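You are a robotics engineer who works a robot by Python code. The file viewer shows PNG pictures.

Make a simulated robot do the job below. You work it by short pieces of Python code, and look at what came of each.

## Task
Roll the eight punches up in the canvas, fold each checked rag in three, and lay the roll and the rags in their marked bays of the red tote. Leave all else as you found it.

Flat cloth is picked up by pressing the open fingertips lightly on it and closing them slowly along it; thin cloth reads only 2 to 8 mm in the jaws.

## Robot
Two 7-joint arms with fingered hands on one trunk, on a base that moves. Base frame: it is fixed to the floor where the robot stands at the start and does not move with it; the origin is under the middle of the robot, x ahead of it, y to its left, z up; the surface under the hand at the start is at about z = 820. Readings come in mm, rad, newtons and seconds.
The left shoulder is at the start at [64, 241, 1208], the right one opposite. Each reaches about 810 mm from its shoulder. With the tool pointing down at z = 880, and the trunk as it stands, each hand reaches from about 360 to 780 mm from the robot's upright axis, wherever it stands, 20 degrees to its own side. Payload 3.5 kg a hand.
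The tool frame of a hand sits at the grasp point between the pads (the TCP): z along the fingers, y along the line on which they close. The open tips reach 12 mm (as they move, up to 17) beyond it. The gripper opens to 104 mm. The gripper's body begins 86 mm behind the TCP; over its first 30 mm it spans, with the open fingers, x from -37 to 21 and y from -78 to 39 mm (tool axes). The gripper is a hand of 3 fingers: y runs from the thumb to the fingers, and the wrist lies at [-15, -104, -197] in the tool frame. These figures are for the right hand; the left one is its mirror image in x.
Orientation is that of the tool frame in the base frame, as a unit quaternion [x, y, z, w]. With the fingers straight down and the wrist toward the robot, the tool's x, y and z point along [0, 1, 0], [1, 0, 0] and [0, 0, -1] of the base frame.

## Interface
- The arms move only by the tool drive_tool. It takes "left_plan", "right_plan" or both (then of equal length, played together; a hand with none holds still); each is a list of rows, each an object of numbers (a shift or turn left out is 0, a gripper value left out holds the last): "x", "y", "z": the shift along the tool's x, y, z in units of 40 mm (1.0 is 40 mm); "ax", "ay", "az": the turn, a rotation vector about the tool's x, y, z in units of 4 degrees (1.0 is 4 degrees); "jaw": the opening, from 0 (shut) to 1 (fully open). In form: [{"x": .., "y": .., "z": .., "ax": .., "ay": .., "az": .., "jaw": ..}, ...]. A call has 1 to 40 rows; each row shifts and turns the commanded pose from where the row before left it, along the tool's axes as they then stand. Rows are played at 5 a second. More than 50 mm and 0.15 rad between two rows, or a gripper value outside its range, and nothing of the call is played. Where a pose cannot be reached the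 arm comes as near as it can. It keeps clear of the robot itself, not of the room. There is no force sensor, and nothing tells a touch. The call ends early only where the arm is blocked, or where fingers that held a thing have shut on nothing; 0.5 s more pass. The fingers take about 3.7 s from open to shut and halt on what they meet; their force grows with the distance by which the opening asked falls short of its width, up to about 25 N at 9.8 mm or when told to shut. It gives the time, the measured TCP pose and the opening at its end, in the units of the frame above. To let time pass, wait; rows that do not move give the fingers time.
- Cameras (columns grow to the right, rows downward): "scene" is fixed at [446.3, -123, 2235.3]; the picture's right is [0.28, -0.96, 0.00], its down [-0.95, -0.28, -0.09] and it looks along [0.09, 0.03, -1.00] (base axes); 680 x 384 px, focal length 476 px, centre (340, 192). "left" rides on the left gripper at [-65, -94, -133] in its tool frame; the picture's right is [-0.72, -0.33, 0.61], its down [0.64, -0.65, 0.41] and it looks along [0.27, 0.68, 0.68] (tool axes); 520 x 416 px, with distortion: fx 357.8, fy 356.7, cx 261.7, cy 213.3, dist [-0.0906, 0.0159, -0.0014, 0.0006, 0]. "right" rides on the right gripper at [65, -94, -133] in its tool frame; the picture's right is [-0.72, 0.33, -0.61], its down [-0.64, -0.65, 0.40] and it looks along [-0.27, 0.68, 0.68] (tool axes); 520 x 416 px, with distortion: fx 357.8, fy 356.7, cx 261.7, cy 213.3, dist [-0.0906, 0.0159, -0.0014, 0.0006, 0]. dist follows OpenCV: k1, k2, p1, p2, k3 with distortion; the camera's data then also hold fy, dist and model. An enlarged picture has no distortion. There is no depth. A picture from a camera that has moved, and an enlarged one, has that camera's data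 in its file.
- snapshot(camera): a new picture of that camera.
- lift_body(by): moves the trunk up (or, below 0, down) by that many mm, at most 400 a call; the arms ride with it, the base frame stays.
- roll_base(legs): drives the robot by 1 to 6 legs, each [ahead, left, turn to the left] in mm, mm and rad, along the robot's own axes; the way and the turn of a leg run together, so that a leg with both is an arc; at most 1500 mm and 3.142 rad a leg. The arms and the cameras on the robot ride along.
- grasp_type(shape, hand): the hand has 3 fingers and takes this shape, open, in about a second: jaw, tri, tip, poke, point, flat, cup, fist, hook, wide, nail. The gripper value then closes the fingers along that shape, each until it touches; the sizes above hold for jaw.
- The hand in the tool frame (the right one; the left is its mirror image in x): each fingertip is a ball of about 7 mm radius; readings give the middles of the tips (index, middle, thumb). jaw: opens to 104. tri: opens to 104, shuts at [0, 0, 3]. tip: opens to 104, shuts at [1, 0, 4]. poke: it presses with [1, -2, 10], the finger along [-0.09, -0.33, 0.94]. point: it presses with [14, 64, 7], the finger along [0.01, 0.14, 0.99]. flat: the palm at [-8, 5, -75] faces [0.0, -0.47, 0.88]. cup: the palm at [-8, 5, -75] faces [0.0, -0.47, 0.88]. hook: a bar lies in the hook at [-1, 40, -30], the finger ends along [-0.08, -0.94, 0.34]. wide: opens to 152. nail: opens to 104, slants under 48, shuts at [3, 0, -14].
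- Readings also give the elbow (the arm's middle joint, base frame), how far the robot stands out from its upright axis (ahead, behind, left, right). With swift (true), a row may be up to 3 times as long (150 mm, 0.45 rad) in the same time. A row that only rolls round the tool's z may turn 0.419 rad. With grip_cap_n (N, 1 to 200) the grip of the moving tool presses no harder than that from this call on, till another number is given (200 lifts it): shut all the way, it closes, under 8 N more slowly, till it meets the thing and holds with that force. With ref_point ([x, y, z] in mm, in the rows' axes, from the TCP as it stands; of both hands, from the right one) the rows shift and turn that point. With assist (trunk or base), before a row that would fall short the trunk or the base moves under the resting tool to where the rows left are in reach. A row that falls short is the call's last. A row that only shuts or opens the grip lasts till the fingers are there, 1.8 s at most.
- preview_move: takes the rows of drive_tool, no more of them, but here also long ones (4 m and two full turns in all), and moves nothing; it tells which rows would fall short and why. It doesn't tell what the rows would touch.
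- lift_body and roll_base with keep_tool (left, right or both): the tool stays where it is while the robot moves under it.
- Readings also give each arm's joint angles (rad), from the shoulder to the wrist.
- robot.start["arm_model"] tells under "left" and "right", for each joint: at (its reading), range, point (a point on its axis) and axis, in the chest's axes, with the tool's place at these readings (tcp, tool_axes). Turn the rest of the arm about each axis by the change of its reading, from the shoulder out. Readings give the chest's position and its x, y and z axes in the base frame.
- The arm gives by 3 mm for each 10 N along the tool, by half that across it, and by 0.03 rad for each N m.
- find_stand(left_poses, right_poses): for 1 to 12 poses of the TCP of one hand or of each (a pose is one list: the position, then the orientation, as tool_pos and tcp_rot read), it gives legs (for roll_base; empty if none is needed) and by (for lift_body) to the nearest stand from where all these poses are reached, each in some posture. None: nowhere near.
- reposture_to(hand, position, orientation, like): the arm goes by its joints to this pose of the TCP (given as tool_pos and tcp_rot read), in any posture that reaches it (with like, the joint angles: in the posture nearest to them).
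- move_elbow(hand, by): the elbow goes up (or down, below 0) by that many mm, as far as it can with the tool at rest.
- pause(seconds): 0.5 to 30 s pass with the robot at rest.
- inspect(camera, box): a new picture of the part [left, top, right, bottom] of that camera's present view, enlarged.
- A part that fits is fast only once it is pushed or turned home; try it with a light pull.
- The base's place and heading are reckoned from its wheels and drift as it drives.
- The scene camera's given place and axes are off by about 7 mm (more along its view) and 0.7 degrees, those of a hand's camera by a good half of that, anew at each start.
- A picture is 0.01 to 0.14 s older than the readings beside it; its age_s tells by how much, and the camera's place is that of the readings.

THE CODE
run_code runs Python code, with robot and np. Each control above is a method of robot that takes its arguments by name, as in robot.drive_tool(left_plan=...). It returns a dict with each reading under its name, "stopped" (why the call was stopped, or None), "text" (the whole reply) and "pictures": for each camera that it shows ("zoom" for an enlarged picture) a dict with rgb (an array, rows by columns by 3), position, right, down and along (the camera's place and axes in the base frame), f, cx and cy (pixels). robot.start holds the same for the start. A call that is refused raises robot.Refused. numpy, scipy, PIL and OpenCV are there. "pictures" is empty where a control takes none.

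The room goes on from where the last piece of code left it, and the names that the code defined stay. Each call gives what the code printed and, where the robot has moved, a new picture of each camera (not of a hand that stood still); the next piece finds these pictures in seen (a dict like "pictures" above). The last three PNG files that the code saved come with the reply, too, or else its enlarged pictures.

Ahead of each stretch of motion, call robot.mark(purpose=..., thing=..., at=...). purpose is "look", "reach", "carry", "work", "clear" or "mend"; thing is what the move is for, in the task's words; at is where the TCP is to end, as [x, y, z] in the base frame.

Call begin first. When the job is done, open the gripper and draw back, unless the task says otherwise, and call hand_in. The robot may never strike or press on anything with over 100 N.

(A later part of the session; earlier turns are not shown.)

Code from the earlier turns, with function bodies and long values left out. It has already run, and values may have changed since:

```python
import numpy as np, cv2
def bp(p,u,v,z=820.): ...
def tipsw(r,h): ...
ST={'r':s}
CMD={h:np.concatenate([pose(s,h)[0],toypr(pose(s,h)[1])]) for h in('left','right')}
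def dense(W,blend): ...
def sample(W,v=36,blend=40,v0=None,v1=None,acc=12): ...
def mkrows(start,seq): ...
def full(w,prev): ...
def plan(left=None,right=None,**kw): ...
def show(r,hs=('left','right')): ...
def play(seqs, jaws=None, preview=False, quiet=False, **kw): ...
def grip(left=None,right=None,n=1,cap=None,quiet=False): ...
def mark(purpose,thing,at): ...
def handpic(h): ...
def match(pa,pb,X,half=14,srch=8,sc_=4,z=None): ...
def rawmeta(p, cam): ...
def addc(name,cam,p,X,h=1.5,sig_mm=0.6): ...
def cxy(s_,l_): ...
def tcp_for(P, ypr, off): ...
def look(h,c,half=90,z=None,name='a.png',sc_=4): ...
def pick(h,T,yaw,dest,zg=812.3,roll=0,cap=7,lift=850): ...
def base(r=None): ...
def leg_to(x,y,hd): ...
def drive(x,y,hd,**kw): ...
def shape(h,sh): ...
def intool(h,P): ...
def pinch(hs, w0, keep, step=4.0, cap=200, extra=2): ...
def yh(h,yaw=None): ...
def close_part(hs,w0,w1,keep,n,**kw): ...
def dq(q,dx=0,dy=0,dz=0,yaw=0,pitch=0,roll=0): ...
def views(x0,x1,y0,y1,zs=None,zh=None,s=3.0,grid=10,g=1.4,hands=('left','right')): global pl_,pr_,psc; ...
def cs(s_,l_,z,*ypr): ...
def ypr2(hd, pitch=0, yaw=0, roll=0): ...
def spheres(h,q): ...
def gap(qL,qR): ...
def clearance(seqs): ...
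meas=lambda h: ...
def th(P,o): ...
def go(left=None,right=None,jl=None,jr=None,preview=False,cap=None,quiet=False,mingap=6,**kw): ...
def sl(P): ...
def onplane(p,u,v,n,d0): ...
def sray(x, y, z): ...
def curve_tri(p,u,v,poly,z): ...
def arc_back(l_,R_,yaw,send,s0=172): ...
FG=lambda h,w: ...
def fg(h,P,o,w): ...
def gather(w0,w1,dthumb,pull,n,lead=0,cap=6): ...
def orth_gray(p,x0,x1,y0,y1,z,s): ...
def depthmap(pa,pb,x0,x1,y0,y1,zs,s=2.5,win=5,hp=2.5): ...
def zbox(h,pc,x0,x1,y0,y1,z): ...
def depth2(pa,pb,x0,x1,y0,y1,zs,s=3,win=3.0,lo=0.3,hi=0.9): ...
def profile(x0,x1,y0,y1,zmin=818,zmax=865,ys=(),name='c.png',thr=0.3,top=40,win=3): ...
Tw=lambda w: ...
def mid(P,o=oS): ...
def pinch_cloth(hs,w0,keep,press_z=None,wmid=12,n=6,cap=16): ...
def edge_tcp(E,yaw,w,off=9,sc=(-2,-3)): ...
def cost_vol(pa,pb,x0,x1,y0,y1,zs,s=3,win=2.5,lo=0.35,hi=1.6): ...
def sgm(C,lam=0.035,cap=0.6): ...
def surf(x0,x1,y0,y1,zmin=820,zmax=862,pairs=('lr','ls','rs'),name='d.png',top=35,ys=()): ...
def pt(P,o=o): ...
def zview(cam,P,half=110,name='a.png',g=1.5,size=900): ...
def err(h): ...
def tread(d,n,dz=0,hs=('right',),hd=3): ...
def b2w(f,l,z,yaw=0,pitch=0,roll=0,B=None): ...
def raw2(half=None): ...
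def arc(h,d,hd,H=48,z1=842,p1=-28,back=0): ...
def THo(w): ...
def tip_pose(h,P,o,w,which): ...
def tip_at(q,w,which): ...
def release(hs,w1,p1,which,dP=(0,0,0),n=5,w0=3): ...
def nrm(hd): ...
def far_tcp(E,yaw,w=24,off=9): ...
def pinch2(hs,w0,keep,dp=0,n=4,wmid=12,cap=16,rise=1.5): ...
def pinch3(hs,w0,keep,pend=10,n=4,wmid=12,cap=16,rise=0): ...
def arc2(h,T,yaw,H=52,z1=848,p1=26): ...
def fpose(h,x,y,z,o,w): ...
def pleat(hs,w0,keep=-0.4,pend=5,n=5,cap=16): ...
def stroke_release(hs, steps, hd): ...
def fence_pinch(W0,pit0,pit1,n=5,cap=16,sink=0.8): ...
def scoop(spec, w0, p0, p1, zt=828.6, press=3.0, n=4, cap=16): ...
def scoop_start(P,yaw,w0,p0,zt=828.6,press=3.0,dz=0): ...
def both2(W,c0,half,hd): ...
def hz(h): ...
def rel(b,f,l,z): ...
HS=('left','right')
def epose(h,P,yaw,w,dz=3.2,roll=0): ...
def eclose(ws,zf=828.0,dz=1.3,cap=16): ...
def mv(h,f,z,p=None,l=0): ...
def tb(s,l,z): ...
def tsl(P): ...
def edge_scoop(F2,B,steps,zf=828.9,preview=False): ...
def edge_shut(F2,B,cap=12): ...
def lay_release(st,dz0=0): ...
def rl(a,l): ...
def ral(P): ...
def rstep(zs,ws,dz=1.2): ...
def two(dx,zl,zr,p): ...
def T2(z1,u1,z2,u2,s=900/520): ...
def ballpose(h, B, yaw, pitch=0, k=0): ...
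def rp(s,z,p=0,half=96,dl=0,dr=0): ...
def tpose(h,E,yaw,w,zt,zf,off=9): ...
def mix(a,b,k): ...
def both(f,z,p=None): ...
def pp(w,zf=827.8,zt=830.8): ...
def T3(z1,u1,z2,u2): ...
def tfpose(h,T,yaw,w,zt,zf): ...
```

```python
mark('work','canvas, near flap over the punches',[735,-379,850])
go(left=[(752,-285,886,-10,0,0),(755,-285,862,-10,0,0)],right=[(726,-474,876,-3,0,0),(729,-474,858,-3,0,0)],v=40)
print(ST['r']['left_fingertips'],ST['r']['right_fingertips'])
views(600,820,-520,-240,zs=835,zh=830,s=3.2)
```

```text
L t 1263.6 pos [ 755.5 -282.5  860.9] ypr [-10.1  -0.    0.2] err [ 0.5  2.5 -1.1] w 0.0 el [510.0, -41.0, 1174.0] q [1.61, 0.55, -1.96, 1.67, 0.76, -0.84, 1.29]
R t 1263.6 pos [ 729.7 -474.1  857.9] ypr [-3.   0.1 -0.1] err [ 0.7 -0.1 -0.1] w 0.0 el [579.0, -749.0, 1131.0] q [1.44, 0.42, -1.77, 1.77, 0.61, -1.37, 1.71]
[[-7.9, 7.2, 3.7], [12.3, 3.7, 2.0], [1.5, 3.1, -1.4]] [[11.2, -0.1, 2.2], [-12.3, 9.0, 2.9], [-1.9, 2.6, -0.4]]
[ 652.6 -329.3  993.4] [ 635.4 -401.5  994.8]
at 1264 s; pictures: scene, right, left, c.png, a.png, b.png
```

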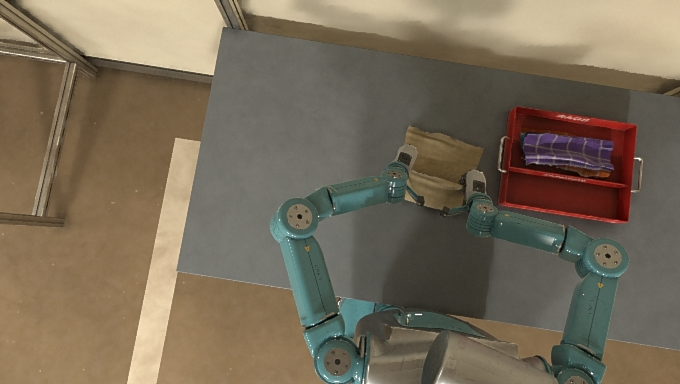

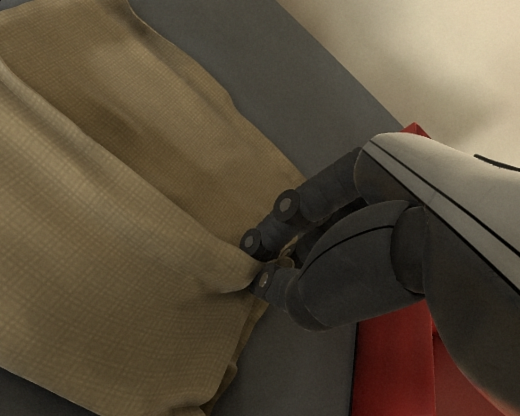

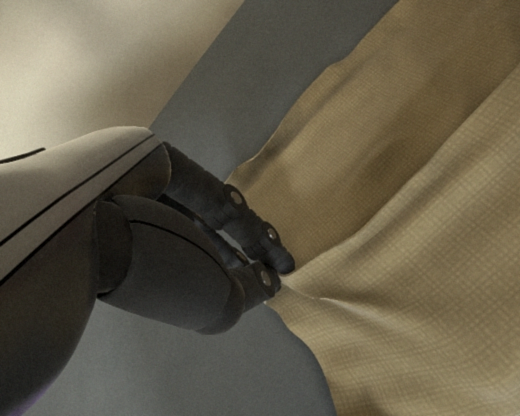

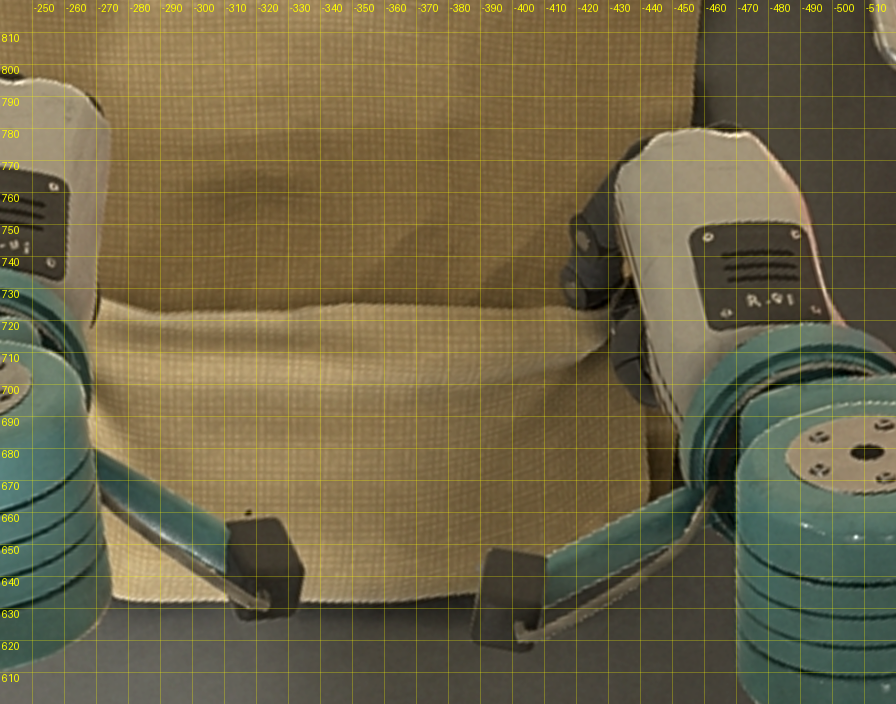

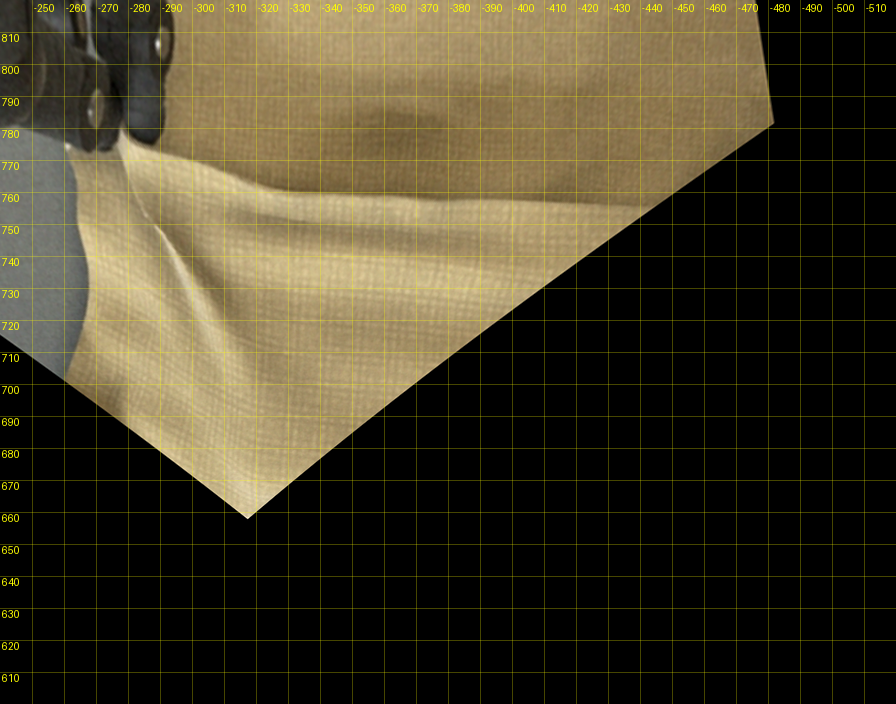

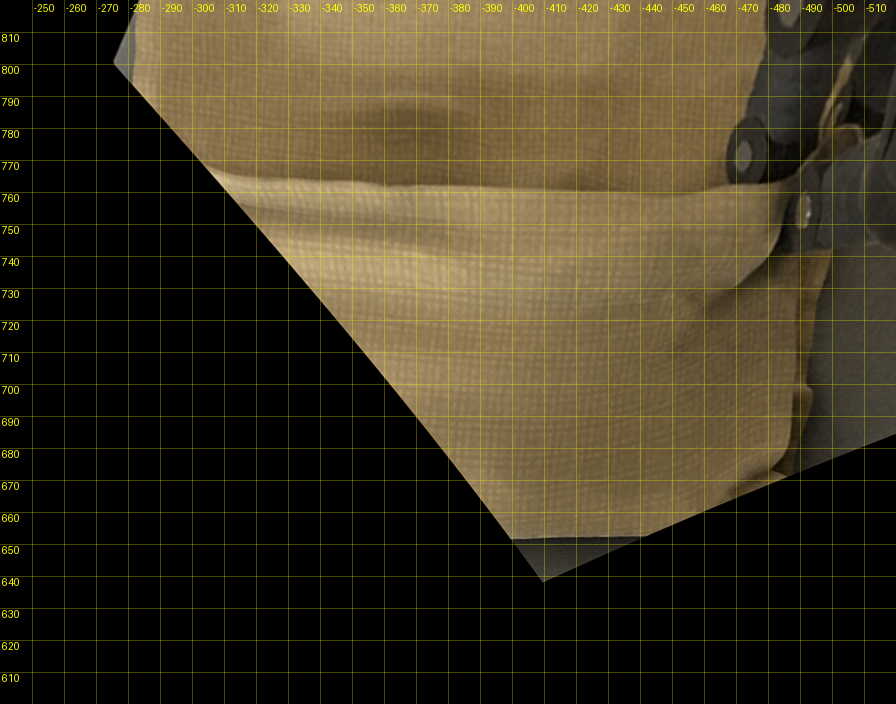

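```python
go(left=[(749,-285,846,-10,0,0),(739,-285,837,-10,0,0)],right=[(726,-475,845,-3,0,0),(719,-475,836.5,-3,0,0)],v=40,quiet=True)
mark('clear','canvas, near flap',[750,-380,875])
release(HS,30,6,'t',dP=(0,0,2),n=5)
go(left=[dq(CMD['left'],3,0,18),dq(CMD['left'],12,0,45,0,-4)],right=[dq(CMD['right'],3,0,18),dq(CMD['right'],12,0,45,0,-4)],v=70)
views(620,900,-530,-240,zs=832,zh=826,s=3.2)
```

```text
L t 1267.0 pos [ 752.4 -285.7  840.6] ypr [-10.    6.1  -0. ] err [ 0.5  1.6 -0.7] w 29.2 el [500.0, -34.0, 1146.0] q [1.5, 0.58, -1.92, 1.71, 0.48, -0.86, 1.43]
R t 1267.0 pos [ 732.4 -476.5  840.2] ypr [-3.   5.9  0.1] err [ 0.3 -0.8 -0.6] w 26.4 el [574.0, -749.0, 1114.0] q [1.38, 0.42, -1.81, 1.78, 0.44, -1.38, 1.78]
[[774.0, -296.0, 839.0], [776.0, -279.0, 839.0], [730.0, -282.0, 836.0]]
[[755.0, -472.0, 839.0], [754.0, -488.0, 838.0], [709.0, -476.0, 834.0]]
L t 1268.3 pos [ 764.6 -285.3  884.9] ypr [-10.    2.1   0.2] err [ 0.7  2.  -1.4] w 29.6 el [510.0, -38.0, 1184.0] q [1.65, 0.56, -1.93, 1.69, 0.76, -0.87, 1.29]
R t 1268.3 pos [ 744.9 -476.1  885.7] ypr [-3.   1.9 -0.1] err [ 0.8 -0.4 -0.1] w 27.4 el [581.0, -753.0, 1143.0] q [1.48, 0.43, -1.74, 1.78, 0.63, -1.39, 1.67]
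[ 657.5 -331.6 1014.1] [ 646.3 -403.3 1019.3]
at 1269 s; pictures: scene, right, left, c.png, a.png, b.png
```

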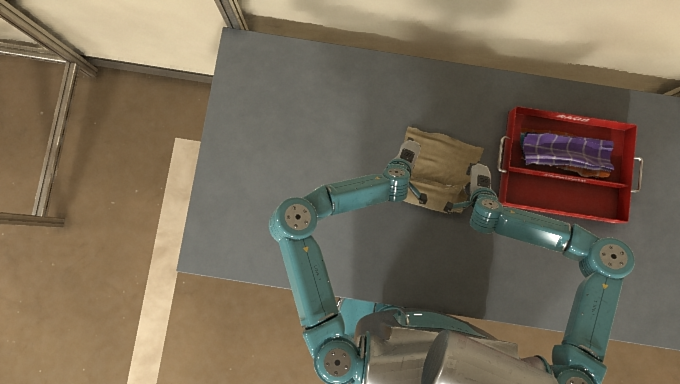

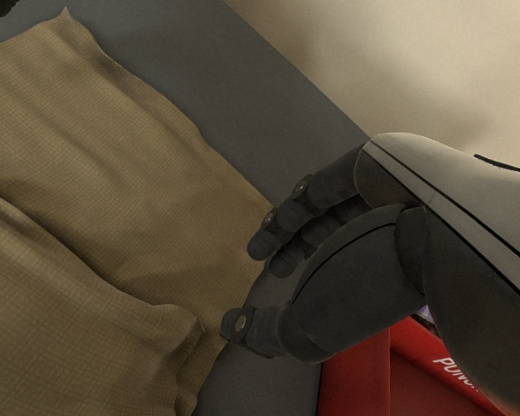

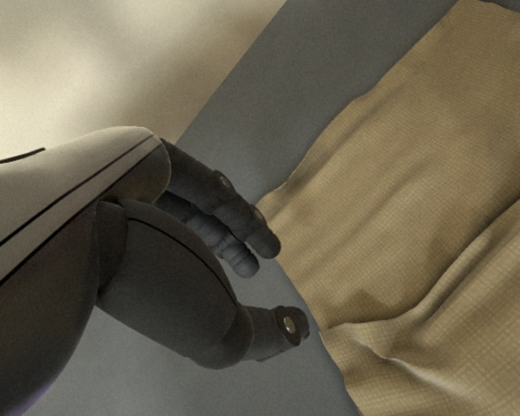

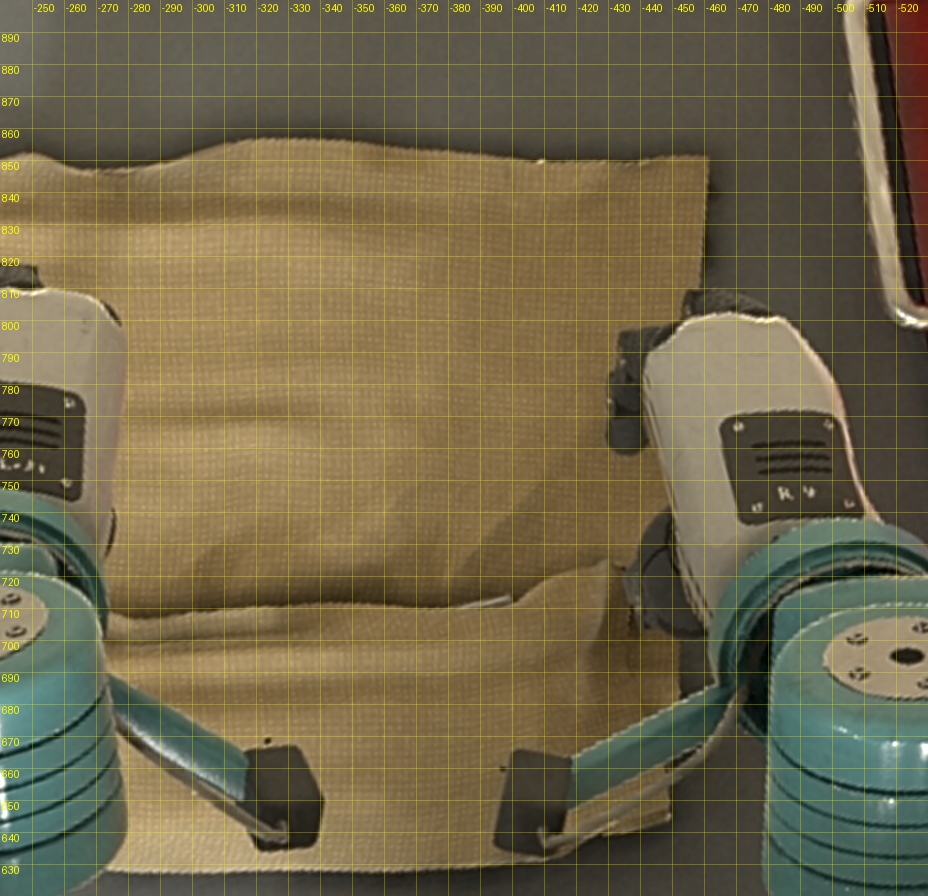

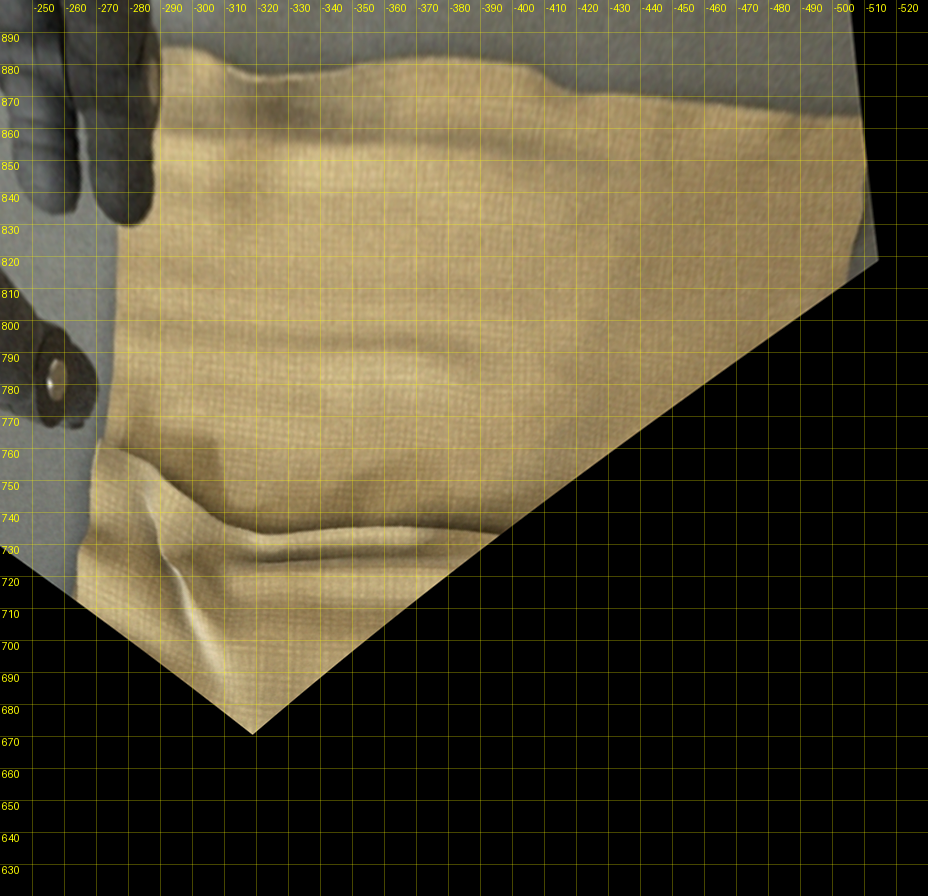

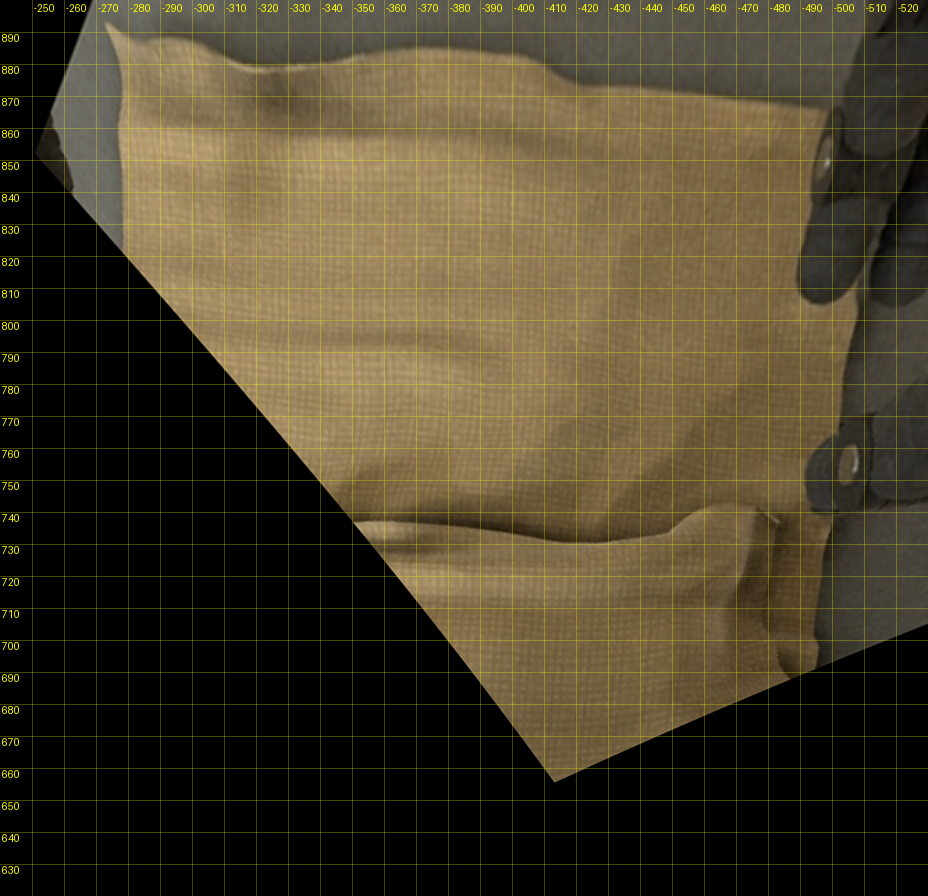

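```python
import linecache
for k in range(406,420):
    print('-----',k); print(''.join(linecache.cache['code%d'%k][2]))
zl=zview('left',[870,-320,826],60,'a.png',g=1.5)
zr=zview('right',[870,-310,826],60,'b.png',g=1.7)
zr2=zview('right',[860,-480,826],60,'c.png',g=1.7)
```

```text
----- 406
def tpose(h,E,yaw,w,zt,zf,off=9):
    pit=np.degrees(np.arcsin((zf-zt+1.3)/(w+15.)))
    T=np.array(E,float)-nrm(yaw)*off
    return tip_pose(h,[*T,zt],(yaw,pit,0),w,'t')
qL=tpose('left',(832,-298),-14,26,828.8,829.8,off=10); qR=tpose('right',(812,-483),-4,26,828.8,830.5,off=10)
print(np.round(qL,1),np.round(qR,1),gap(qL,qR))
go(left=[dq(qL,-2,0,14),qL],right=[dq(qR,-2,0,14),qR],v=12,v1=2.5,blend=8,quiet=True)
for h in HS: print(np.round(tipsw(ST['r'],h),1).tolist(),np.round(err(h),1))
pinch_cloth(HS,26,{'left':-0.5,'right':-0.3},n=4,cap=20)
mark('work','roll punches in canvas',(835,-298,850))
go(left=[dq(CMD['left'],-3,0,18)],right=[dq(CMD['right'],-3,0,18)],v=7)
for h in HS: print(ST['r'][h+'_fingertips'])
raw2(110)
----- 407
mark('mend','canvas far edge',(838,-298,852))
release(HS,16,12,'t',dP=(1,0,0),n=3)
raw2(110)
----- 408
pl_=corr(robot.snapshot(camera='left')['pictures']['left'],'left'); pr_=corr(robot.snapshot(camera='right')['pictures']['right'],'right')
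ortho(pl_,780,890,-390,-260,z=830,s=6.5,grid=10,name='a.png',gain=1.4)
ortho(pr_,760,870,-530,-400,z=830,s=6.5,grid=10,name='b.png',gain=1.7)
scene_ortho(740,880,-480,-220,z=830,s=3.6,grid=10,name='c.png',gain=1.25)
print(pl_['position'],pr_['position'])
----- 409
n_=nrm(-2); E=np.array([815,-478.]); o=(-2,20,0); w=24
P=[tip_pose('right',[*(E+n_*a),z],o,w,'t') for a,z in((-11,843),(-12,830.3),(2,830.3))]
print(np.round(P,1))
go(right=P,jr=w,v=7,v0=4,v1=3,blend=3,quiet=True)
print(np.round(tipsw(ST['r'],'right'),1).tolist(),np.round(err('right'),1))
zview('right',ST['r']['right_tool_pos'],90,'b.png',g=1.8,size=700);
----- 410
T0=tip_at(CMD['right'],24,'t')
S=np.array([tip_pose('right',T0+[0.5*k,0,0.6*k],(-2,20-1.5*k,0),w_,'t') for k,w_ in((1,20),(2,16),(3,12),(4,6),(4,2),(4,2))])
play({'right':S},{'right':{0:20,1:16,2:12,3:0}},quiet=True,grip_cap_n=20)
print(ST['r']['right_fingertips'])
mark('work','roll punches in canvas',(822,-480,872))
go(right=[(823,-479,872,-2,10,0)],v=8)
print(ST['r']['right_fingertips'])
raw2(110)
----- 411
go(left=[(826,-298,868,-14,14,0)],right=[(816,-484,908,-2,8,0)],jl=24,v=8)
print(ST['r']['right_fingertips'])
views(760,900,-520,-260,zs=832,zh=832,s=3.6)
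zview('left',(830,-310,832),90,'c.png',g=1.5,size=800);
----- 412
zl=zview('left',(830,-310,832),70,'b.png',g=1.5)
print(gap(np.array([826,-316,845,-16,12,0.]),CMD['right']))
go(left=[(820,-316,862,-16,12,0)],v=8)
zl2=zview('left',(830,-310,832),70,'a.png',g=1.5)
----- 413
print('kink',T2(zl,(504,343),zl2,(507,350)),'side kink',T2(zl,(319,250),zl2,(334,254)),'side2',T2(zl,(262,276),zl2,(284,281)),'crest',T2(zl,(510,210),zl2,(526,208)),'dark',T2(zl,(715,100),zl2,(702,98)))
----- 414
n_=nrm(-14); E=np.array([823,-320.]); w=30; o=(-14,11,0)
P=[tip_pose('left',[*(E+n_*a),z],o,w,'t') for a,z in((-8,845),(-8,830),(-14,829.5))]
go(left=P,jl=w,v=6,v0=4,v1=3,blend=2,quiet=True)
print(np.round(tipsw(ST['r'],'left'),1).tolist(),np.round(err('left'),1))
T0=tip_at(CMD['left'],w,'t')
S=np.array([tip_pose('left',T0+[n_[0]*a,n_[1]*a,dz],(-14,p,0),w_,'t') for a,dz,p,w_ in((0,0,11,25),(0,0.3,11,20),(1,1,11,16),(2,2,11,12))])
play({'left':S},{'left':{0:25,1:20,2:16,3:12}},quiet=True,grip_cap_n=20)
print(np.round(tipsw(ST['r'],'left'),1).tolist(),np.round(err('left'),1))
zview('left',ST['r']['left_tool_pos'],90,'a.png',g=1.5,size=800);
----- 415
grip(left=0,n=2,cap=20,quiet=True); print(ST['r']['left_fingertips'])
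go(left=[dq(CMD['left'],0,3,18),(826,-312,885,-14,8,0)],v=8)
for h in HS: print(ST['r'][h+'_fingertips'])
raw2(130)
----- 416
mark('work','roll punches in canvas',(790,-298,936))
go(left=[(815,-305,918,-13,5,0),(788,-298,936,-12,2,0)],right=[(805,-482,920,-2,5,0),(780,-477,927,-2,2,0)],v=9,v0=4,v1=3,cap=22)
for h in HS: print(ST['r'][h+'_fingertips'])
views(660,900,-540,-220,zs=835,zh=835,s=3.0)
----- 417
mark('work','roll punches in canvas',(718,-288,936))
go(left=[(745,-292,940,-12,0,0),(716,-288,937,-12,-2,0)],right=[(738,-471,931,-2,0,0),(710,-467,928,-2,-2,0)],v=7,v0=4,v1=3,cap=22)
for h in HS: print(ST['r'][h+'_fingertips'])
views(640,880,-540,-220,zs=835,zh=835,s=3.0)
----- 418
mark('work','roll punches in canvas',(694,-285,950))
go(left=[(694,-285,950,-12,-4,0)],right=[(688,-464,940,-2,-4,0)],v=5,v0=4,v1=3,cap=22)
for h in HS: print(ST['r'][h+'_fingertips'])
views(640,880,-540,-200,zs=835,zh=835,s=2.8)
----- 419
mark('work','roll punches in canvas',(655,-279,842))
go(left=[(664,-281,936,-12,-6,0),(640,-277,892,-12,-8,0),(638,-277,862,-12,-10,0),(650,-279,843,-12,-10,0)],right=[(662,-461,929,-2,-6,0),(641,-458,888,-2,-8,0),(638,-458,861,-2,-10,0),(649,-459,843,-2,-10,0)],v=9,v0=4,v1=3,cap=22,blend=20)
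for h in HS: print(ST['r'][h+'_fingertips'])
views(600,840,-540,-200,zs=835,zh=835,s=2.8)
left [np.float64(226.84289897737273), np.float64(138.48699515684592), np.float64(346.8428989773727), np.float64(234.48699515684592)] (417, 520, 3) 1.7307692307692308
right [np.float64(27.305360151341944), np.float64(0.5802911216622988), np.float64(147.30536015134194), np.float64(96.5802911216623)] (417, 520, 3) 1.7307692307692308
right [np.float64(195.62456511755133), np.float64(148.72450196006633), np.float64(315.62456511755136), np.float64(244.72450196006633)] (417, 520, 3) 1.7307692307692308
at 1270 s; pictures: a.png, b.png, c.png
```

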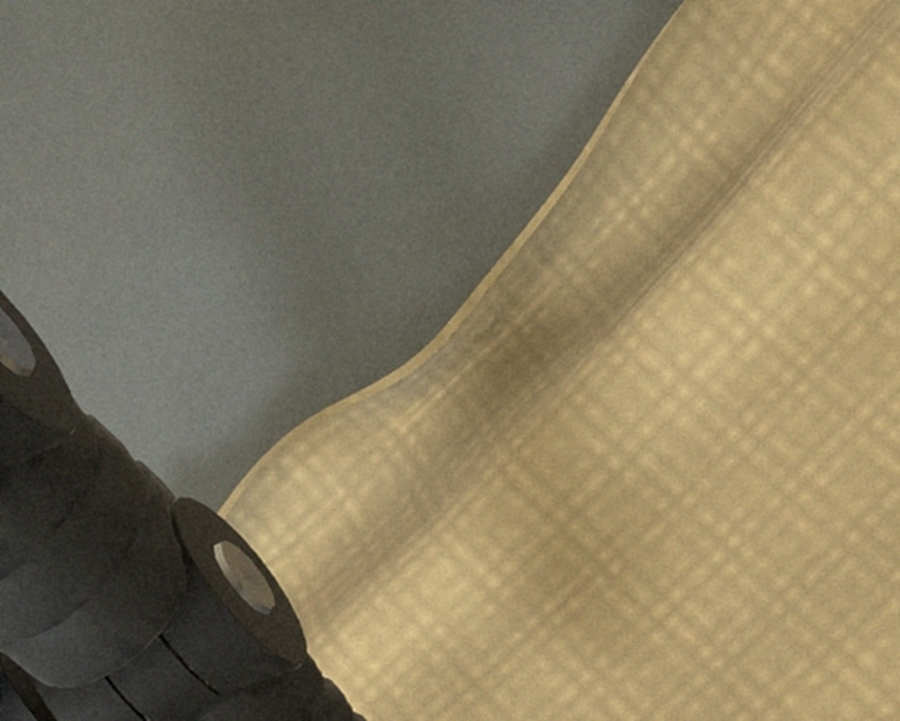

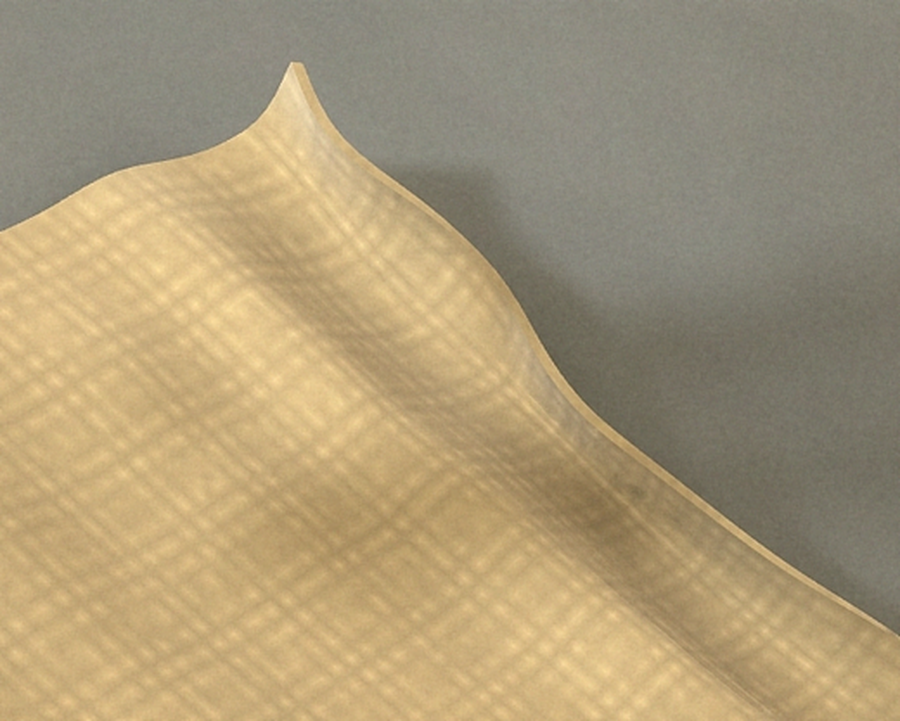

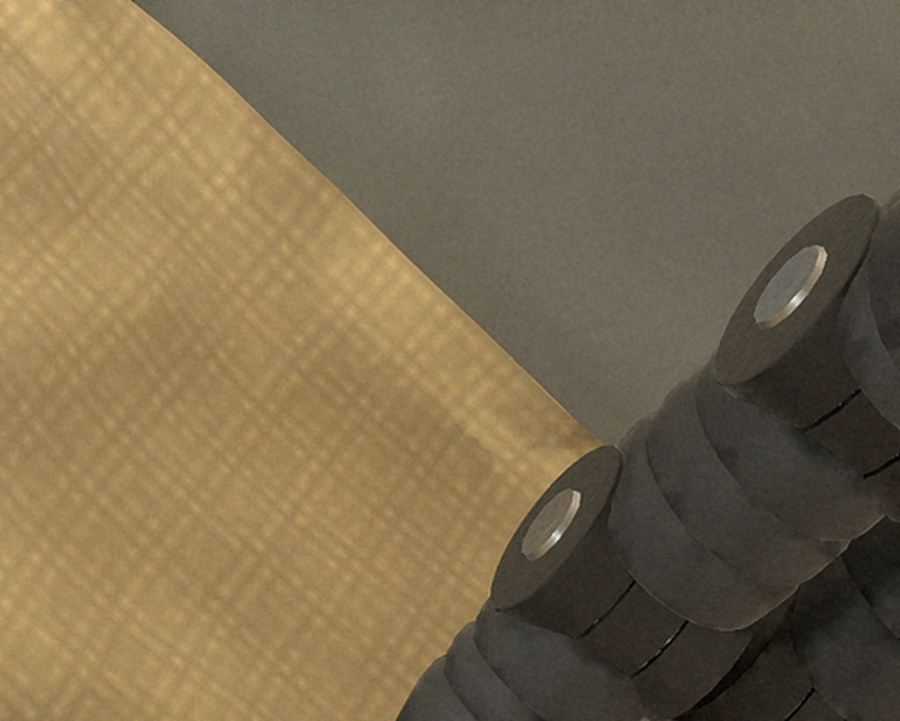

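```python
print(T2(zl,(425,350),zr,(578,412)))
print(T2(zl,(290,430),zr,(470,245)))
s=900/520
for z in(823,828,833,838):
    print(z,[np.round(bp(zr,u/s,v/s,z),0) for u,v in[(297,63),(470,245),(578,412)]],[np.round(bp(zl,u/s,v/s,z),0) for u,v in[(290,430),(425,350)]],[np.round(bp(zr2,u/s,v/s,z),0) for u,v in[(400,245),(600,440)]])
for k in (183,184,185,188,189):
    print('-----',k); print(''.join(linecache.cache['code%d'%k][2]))
```

```text
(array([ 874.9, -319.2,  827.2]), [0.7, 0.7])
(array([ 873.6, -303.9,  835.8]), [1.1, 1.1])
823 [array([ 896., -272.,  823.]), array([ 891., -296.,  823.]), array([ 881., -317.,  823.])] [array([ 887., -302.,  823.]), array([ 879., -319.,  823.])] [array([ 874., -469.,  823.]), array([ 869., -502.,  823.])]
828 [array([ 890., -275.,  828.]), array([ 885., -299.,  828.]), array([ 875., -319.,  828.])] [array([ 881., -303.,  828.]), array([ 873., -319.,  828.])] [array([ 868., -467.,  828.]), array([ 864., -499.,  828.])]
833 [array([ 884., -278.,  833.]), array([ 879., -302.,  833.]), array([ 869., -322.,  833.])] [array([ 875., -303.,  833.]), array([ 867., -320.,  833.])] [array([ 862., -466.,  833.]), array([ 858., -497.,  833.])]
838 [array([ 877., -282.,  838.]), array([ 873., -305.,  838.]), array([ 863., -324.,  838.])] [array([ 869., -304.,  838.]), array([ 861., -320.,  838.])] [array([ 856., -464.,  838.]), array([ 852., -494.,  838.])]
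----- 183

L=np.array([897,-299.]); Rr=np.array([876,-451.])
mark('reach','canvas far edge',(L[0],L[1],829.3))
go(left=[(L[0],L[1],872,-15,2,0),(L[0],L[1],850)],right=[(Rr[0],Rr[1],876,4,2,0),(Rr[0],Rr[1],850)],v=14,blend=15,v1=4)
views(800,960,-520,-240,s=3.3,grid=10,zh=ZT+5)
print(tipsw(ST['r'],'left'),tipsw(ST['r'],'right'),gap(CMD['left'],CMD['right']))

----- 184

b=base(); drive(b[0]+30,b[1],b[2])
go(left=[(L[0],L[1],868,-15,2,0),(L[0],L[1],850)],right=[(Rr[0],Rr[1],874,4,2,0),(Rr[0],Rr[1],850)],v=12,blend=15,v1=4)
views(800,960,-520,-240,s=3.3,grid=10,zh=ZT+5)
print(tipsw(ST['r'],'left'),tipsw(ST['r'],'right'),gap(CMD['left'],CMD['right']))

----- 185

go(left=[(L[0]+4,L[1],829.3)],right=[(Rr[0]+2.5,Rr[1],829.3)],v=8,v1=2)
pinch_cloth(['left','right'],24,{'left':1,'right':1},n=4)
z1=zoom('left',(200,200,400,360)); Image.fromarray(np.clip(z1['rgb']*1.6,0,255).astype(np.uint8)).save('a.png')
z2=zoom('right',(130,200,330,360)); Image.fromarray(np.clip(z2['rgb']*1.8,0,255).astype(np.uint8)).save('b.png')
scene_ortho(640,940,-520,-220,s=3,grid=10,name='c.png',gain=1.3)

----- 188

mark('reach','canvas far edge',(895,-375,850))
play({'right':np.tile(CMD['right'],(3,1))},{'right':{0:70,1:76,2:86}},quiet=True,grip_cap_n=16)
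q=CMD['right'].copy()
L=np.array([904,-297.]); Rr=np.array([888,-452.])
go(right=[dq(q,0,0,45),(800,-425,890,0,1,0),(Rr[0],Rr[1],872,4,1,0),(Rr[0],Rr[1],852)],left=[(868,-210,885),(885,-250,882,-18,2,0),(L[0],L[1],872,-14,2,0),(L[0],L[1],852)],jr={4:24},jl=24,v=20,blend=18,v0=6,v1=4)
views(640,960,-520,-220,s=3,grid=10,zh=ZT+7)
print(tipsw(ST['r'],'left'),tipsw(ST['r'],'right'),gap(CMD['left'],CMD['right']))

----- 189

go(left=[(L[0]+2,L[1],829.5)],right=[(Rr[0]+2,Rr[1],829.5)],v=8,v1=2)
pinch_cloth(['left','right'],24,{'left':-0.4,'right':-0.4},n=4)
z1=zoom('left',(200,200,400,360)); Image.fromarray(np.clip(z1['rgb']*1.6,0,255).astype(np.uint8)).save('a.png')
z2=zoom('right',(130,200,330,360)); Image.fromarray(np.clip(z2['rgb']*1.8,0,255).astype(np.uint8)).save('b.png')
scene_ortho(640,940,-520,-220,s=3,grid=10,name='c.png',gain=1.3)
at 1270 s; pictures: none, as the robot has not moved
```

```python
qL=tfpose('left',(862,-300),-8,26,828.6,829.3)
tr=far_tcp([870,-489],-4,26,off=8); qR=np.array([*tr,830.2,-4,0,0])
print(np.round(qL,1),np.round(qR,1),gap(qL,qR))
mark('reach','canvas, far edge',[*qL[:3]])
go(left=[dq(qL,-25,2,40),dq(qL,0,0,18),qL],right=[dq(qR,-25,2,40),dq(qR,0,0,18),qR],jl=26,jr=26,v=24,v1=3,blend=14,quiet=True)
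for h in HS: print(np.round(tipsw(ST['r'],h),1).tolist(),np.round(err(h),1))
raw2(100)
```

```text
[ 881.7 -302.8  832.1   -8.     2.8    0. ] [ 857.  -488.1  830.2   -4.     0.     0. ] (np.float64(21.8), (np.int64(0), np.int64(0)))
[[901.1, -310.0, 830.3], [903.3, -293.5, 830.8], [861.8, -297.4, 829.4]] [0.5 2.  1.7]
[[877.0, -484.0, 829.0], [876.7, -499.3, 829.0], [836.9, -487.0, 830.3]] [ 0.6 -0.   2.8]
left [np.float64(172.0251170079398), np.float64(203.3833777026511), np.float64(372.0251170079398), np.float64(363.3833777026511)] (417, 520, 3) 1.3461538461538463
right [np.float64(158.13902933121233), np.float64(204.40924438064093), np.float64(358.1390293312123), np.float64(364.4092443806409)] (417, 520, 3) 1.3461538461538463
at 1272 s; pictures: scene, right, left, a.png, b.png
```

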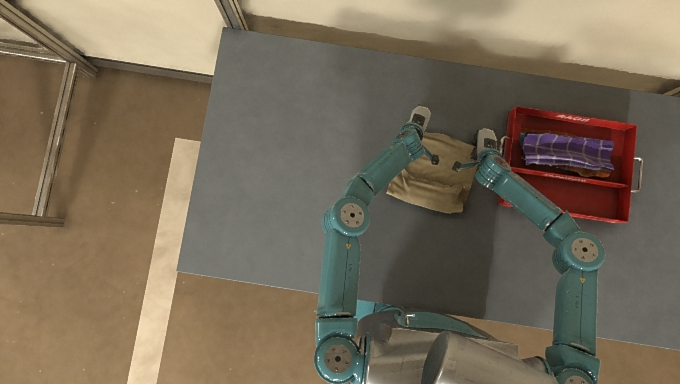

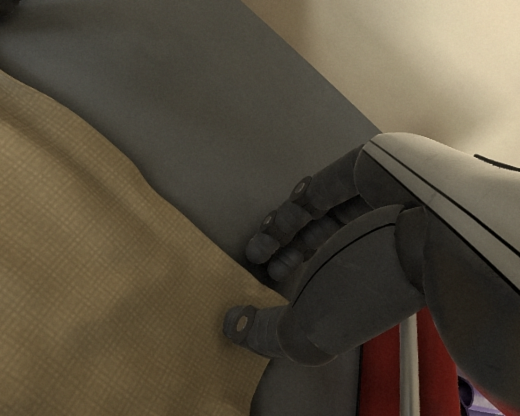

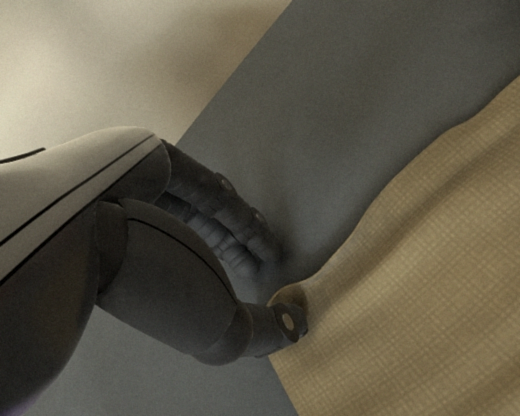

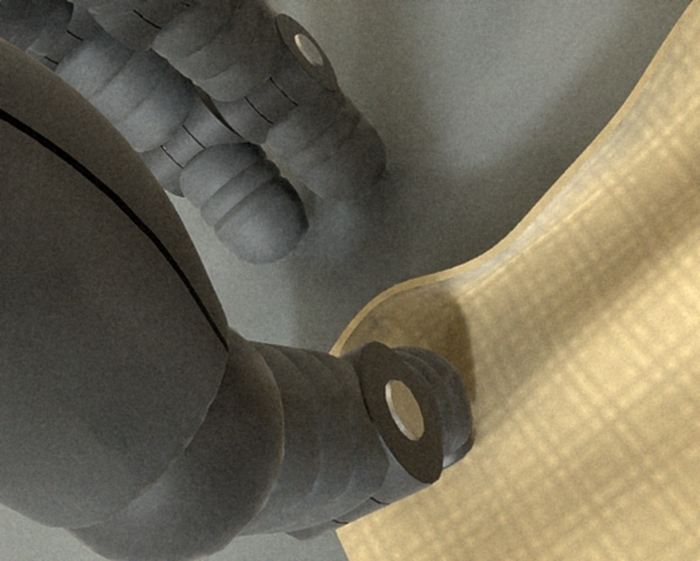

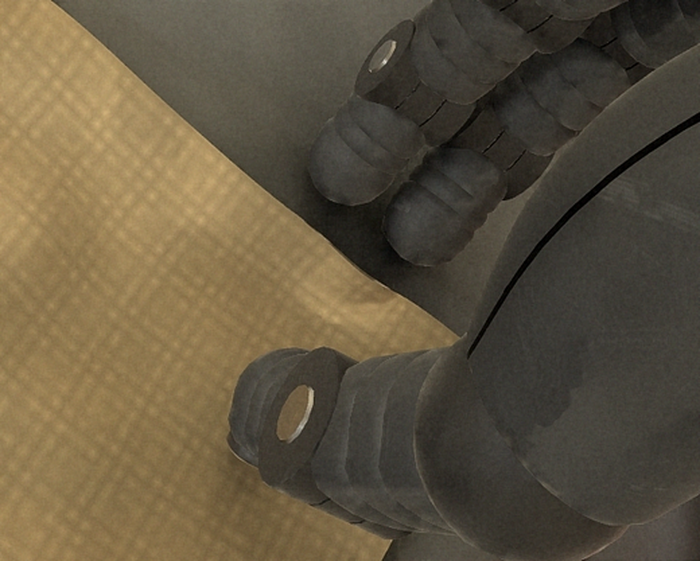

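```python
pleat(HS,26,keep=-0.75,pend=3,n=5,cap=20)
for h in HS: print(ST['r'][h+'_fingertips'])
raw2(80)
```

```text
mid [829.5 830.3 831.5] [ 0.7  2.  -0.3]
mid [828.7 829.7 832.7] [ 0.7 -0.7  1.1]
L t 1278.2 pos [ 877.1 -300.4  831.6] ypr [-8.   5.4 -0. ] err [ 0.6  1.6 -0.5] w 3.6 el [542.0, -137.0, 1137.0] q [1.49, 0.2, -1.94, 0.93, 0.97, -0.56, 1.0]
R t 1278.2 pos [ 852.8 -487.4  831.7] ypr [-3.8  3.2  0.2] err [1.  0.3 1.5] w 4.2 el [583.0, -708.0, 1119.0] q [1.41, 0.28, -1.75, 1.19, 0.66, -1.02, 1.45]
[[-4.0, 8.2, 4.3], [10.9, 4.1, 1.4], [0.7, -3.9, 1.7]]
[[5.9, 9.2, 3.2], [-9.7, 6.7, 2.6], [-0.2, -1.2, 0.4]]
left [np.float64(191.60992344704465), np.float64(219.3806457303681), np.float64(351.60992344704465), np.float64(347.3806457303681)] (417, 520, 3) 1.3461538461538463
right [np.float64(176.12777035640693), np.float64(219.36365342614374), np.float64(336.1277703564069), np.float64(347.36365342614374)] (417, 520, 3) 1.3461538461538463
at 1278 s; pictures: scene, right, left, a.png, b.png
```

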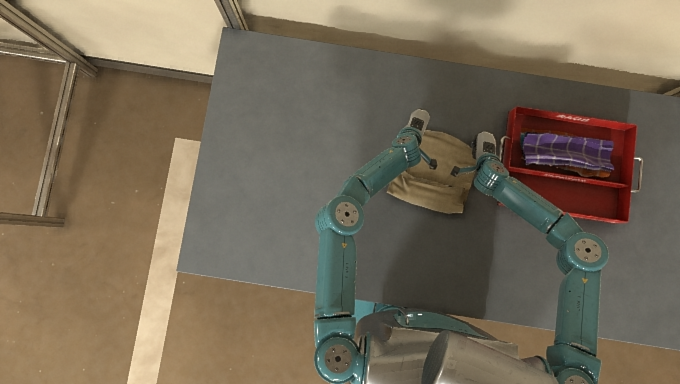

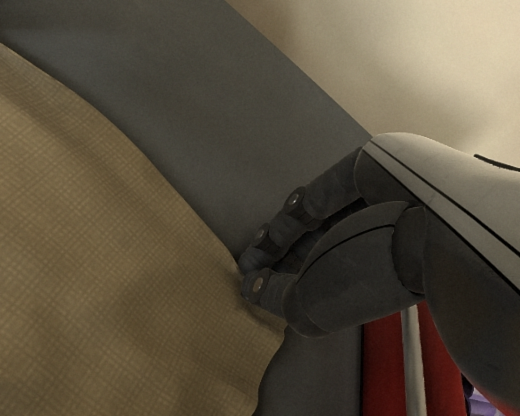

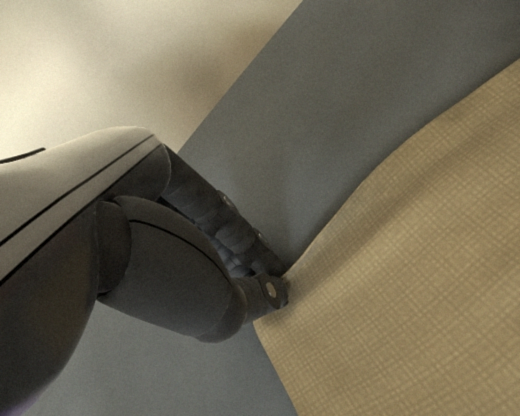

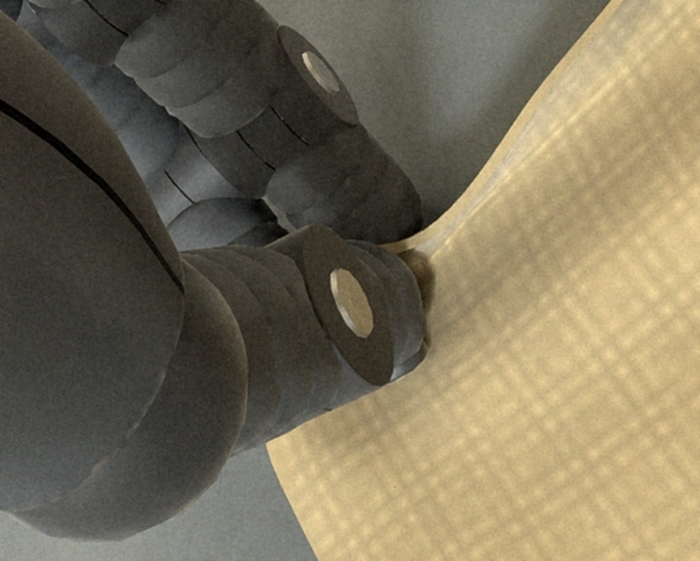

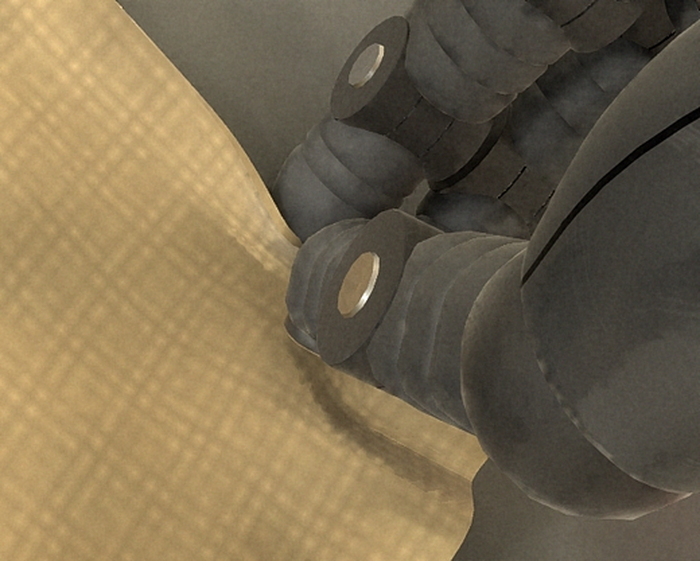

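```python
mark('work','canvas, far flap back over the punches',[860,-394,856])
go(left=[dq(CMD['left'],-5,0,24)],right=[dq(CMD['right'],-5,0,24)],v=8,v0=3,cap=22)
for h in HS: print(ST['r'][h+'_fingertips'])
raw2(110)
```

```text
L t 1280.0 pos [ 872.6 -300.   855.3] ypr [-8.   5.5  0.1] err [ 1.1  2.  -0.8] w 0.0 el [541.0, -122.0, 1152.0] q [1.54, 0.26, -1.92, 1.04, 0.95, -0.62, 1.04]
R t 1280.0 pos [ 847.9 -488.4  854. ] ypr [-4.   2.8  0. ] err [ 1.1 -0.7 -0.2] w 2.4 el [585.0, -718.0, 1130.0] q [1.44, 0.32, -1.73, 1.27, 0.68, -1.08, 1.44]
[[-7.5, 6.9, 4.1], [10.6, 3.5, 1.8], [-1.9, -3.2, 1.7]]
[[2.8, 7.6, 3.2], [-11.4, 6.2, 3.0], [0.2, -0.4, 0.0]]
left [np.float64(161.869176366205), np.float64(195.29368565664436), np.float64(381.869176366205), np.float64(371.29368565664436)] (417, 520, 3) 1.3461538461538463
right [np.float64(148.18944130332153), np.float64(196.23505523469214), np.float64(368.18944130332153), np.float64(372.23505523469214)] (417, 520, 3) 1.3461538461538463
at 1280 s; pictures: scene, right, left, a.png, b.png
```

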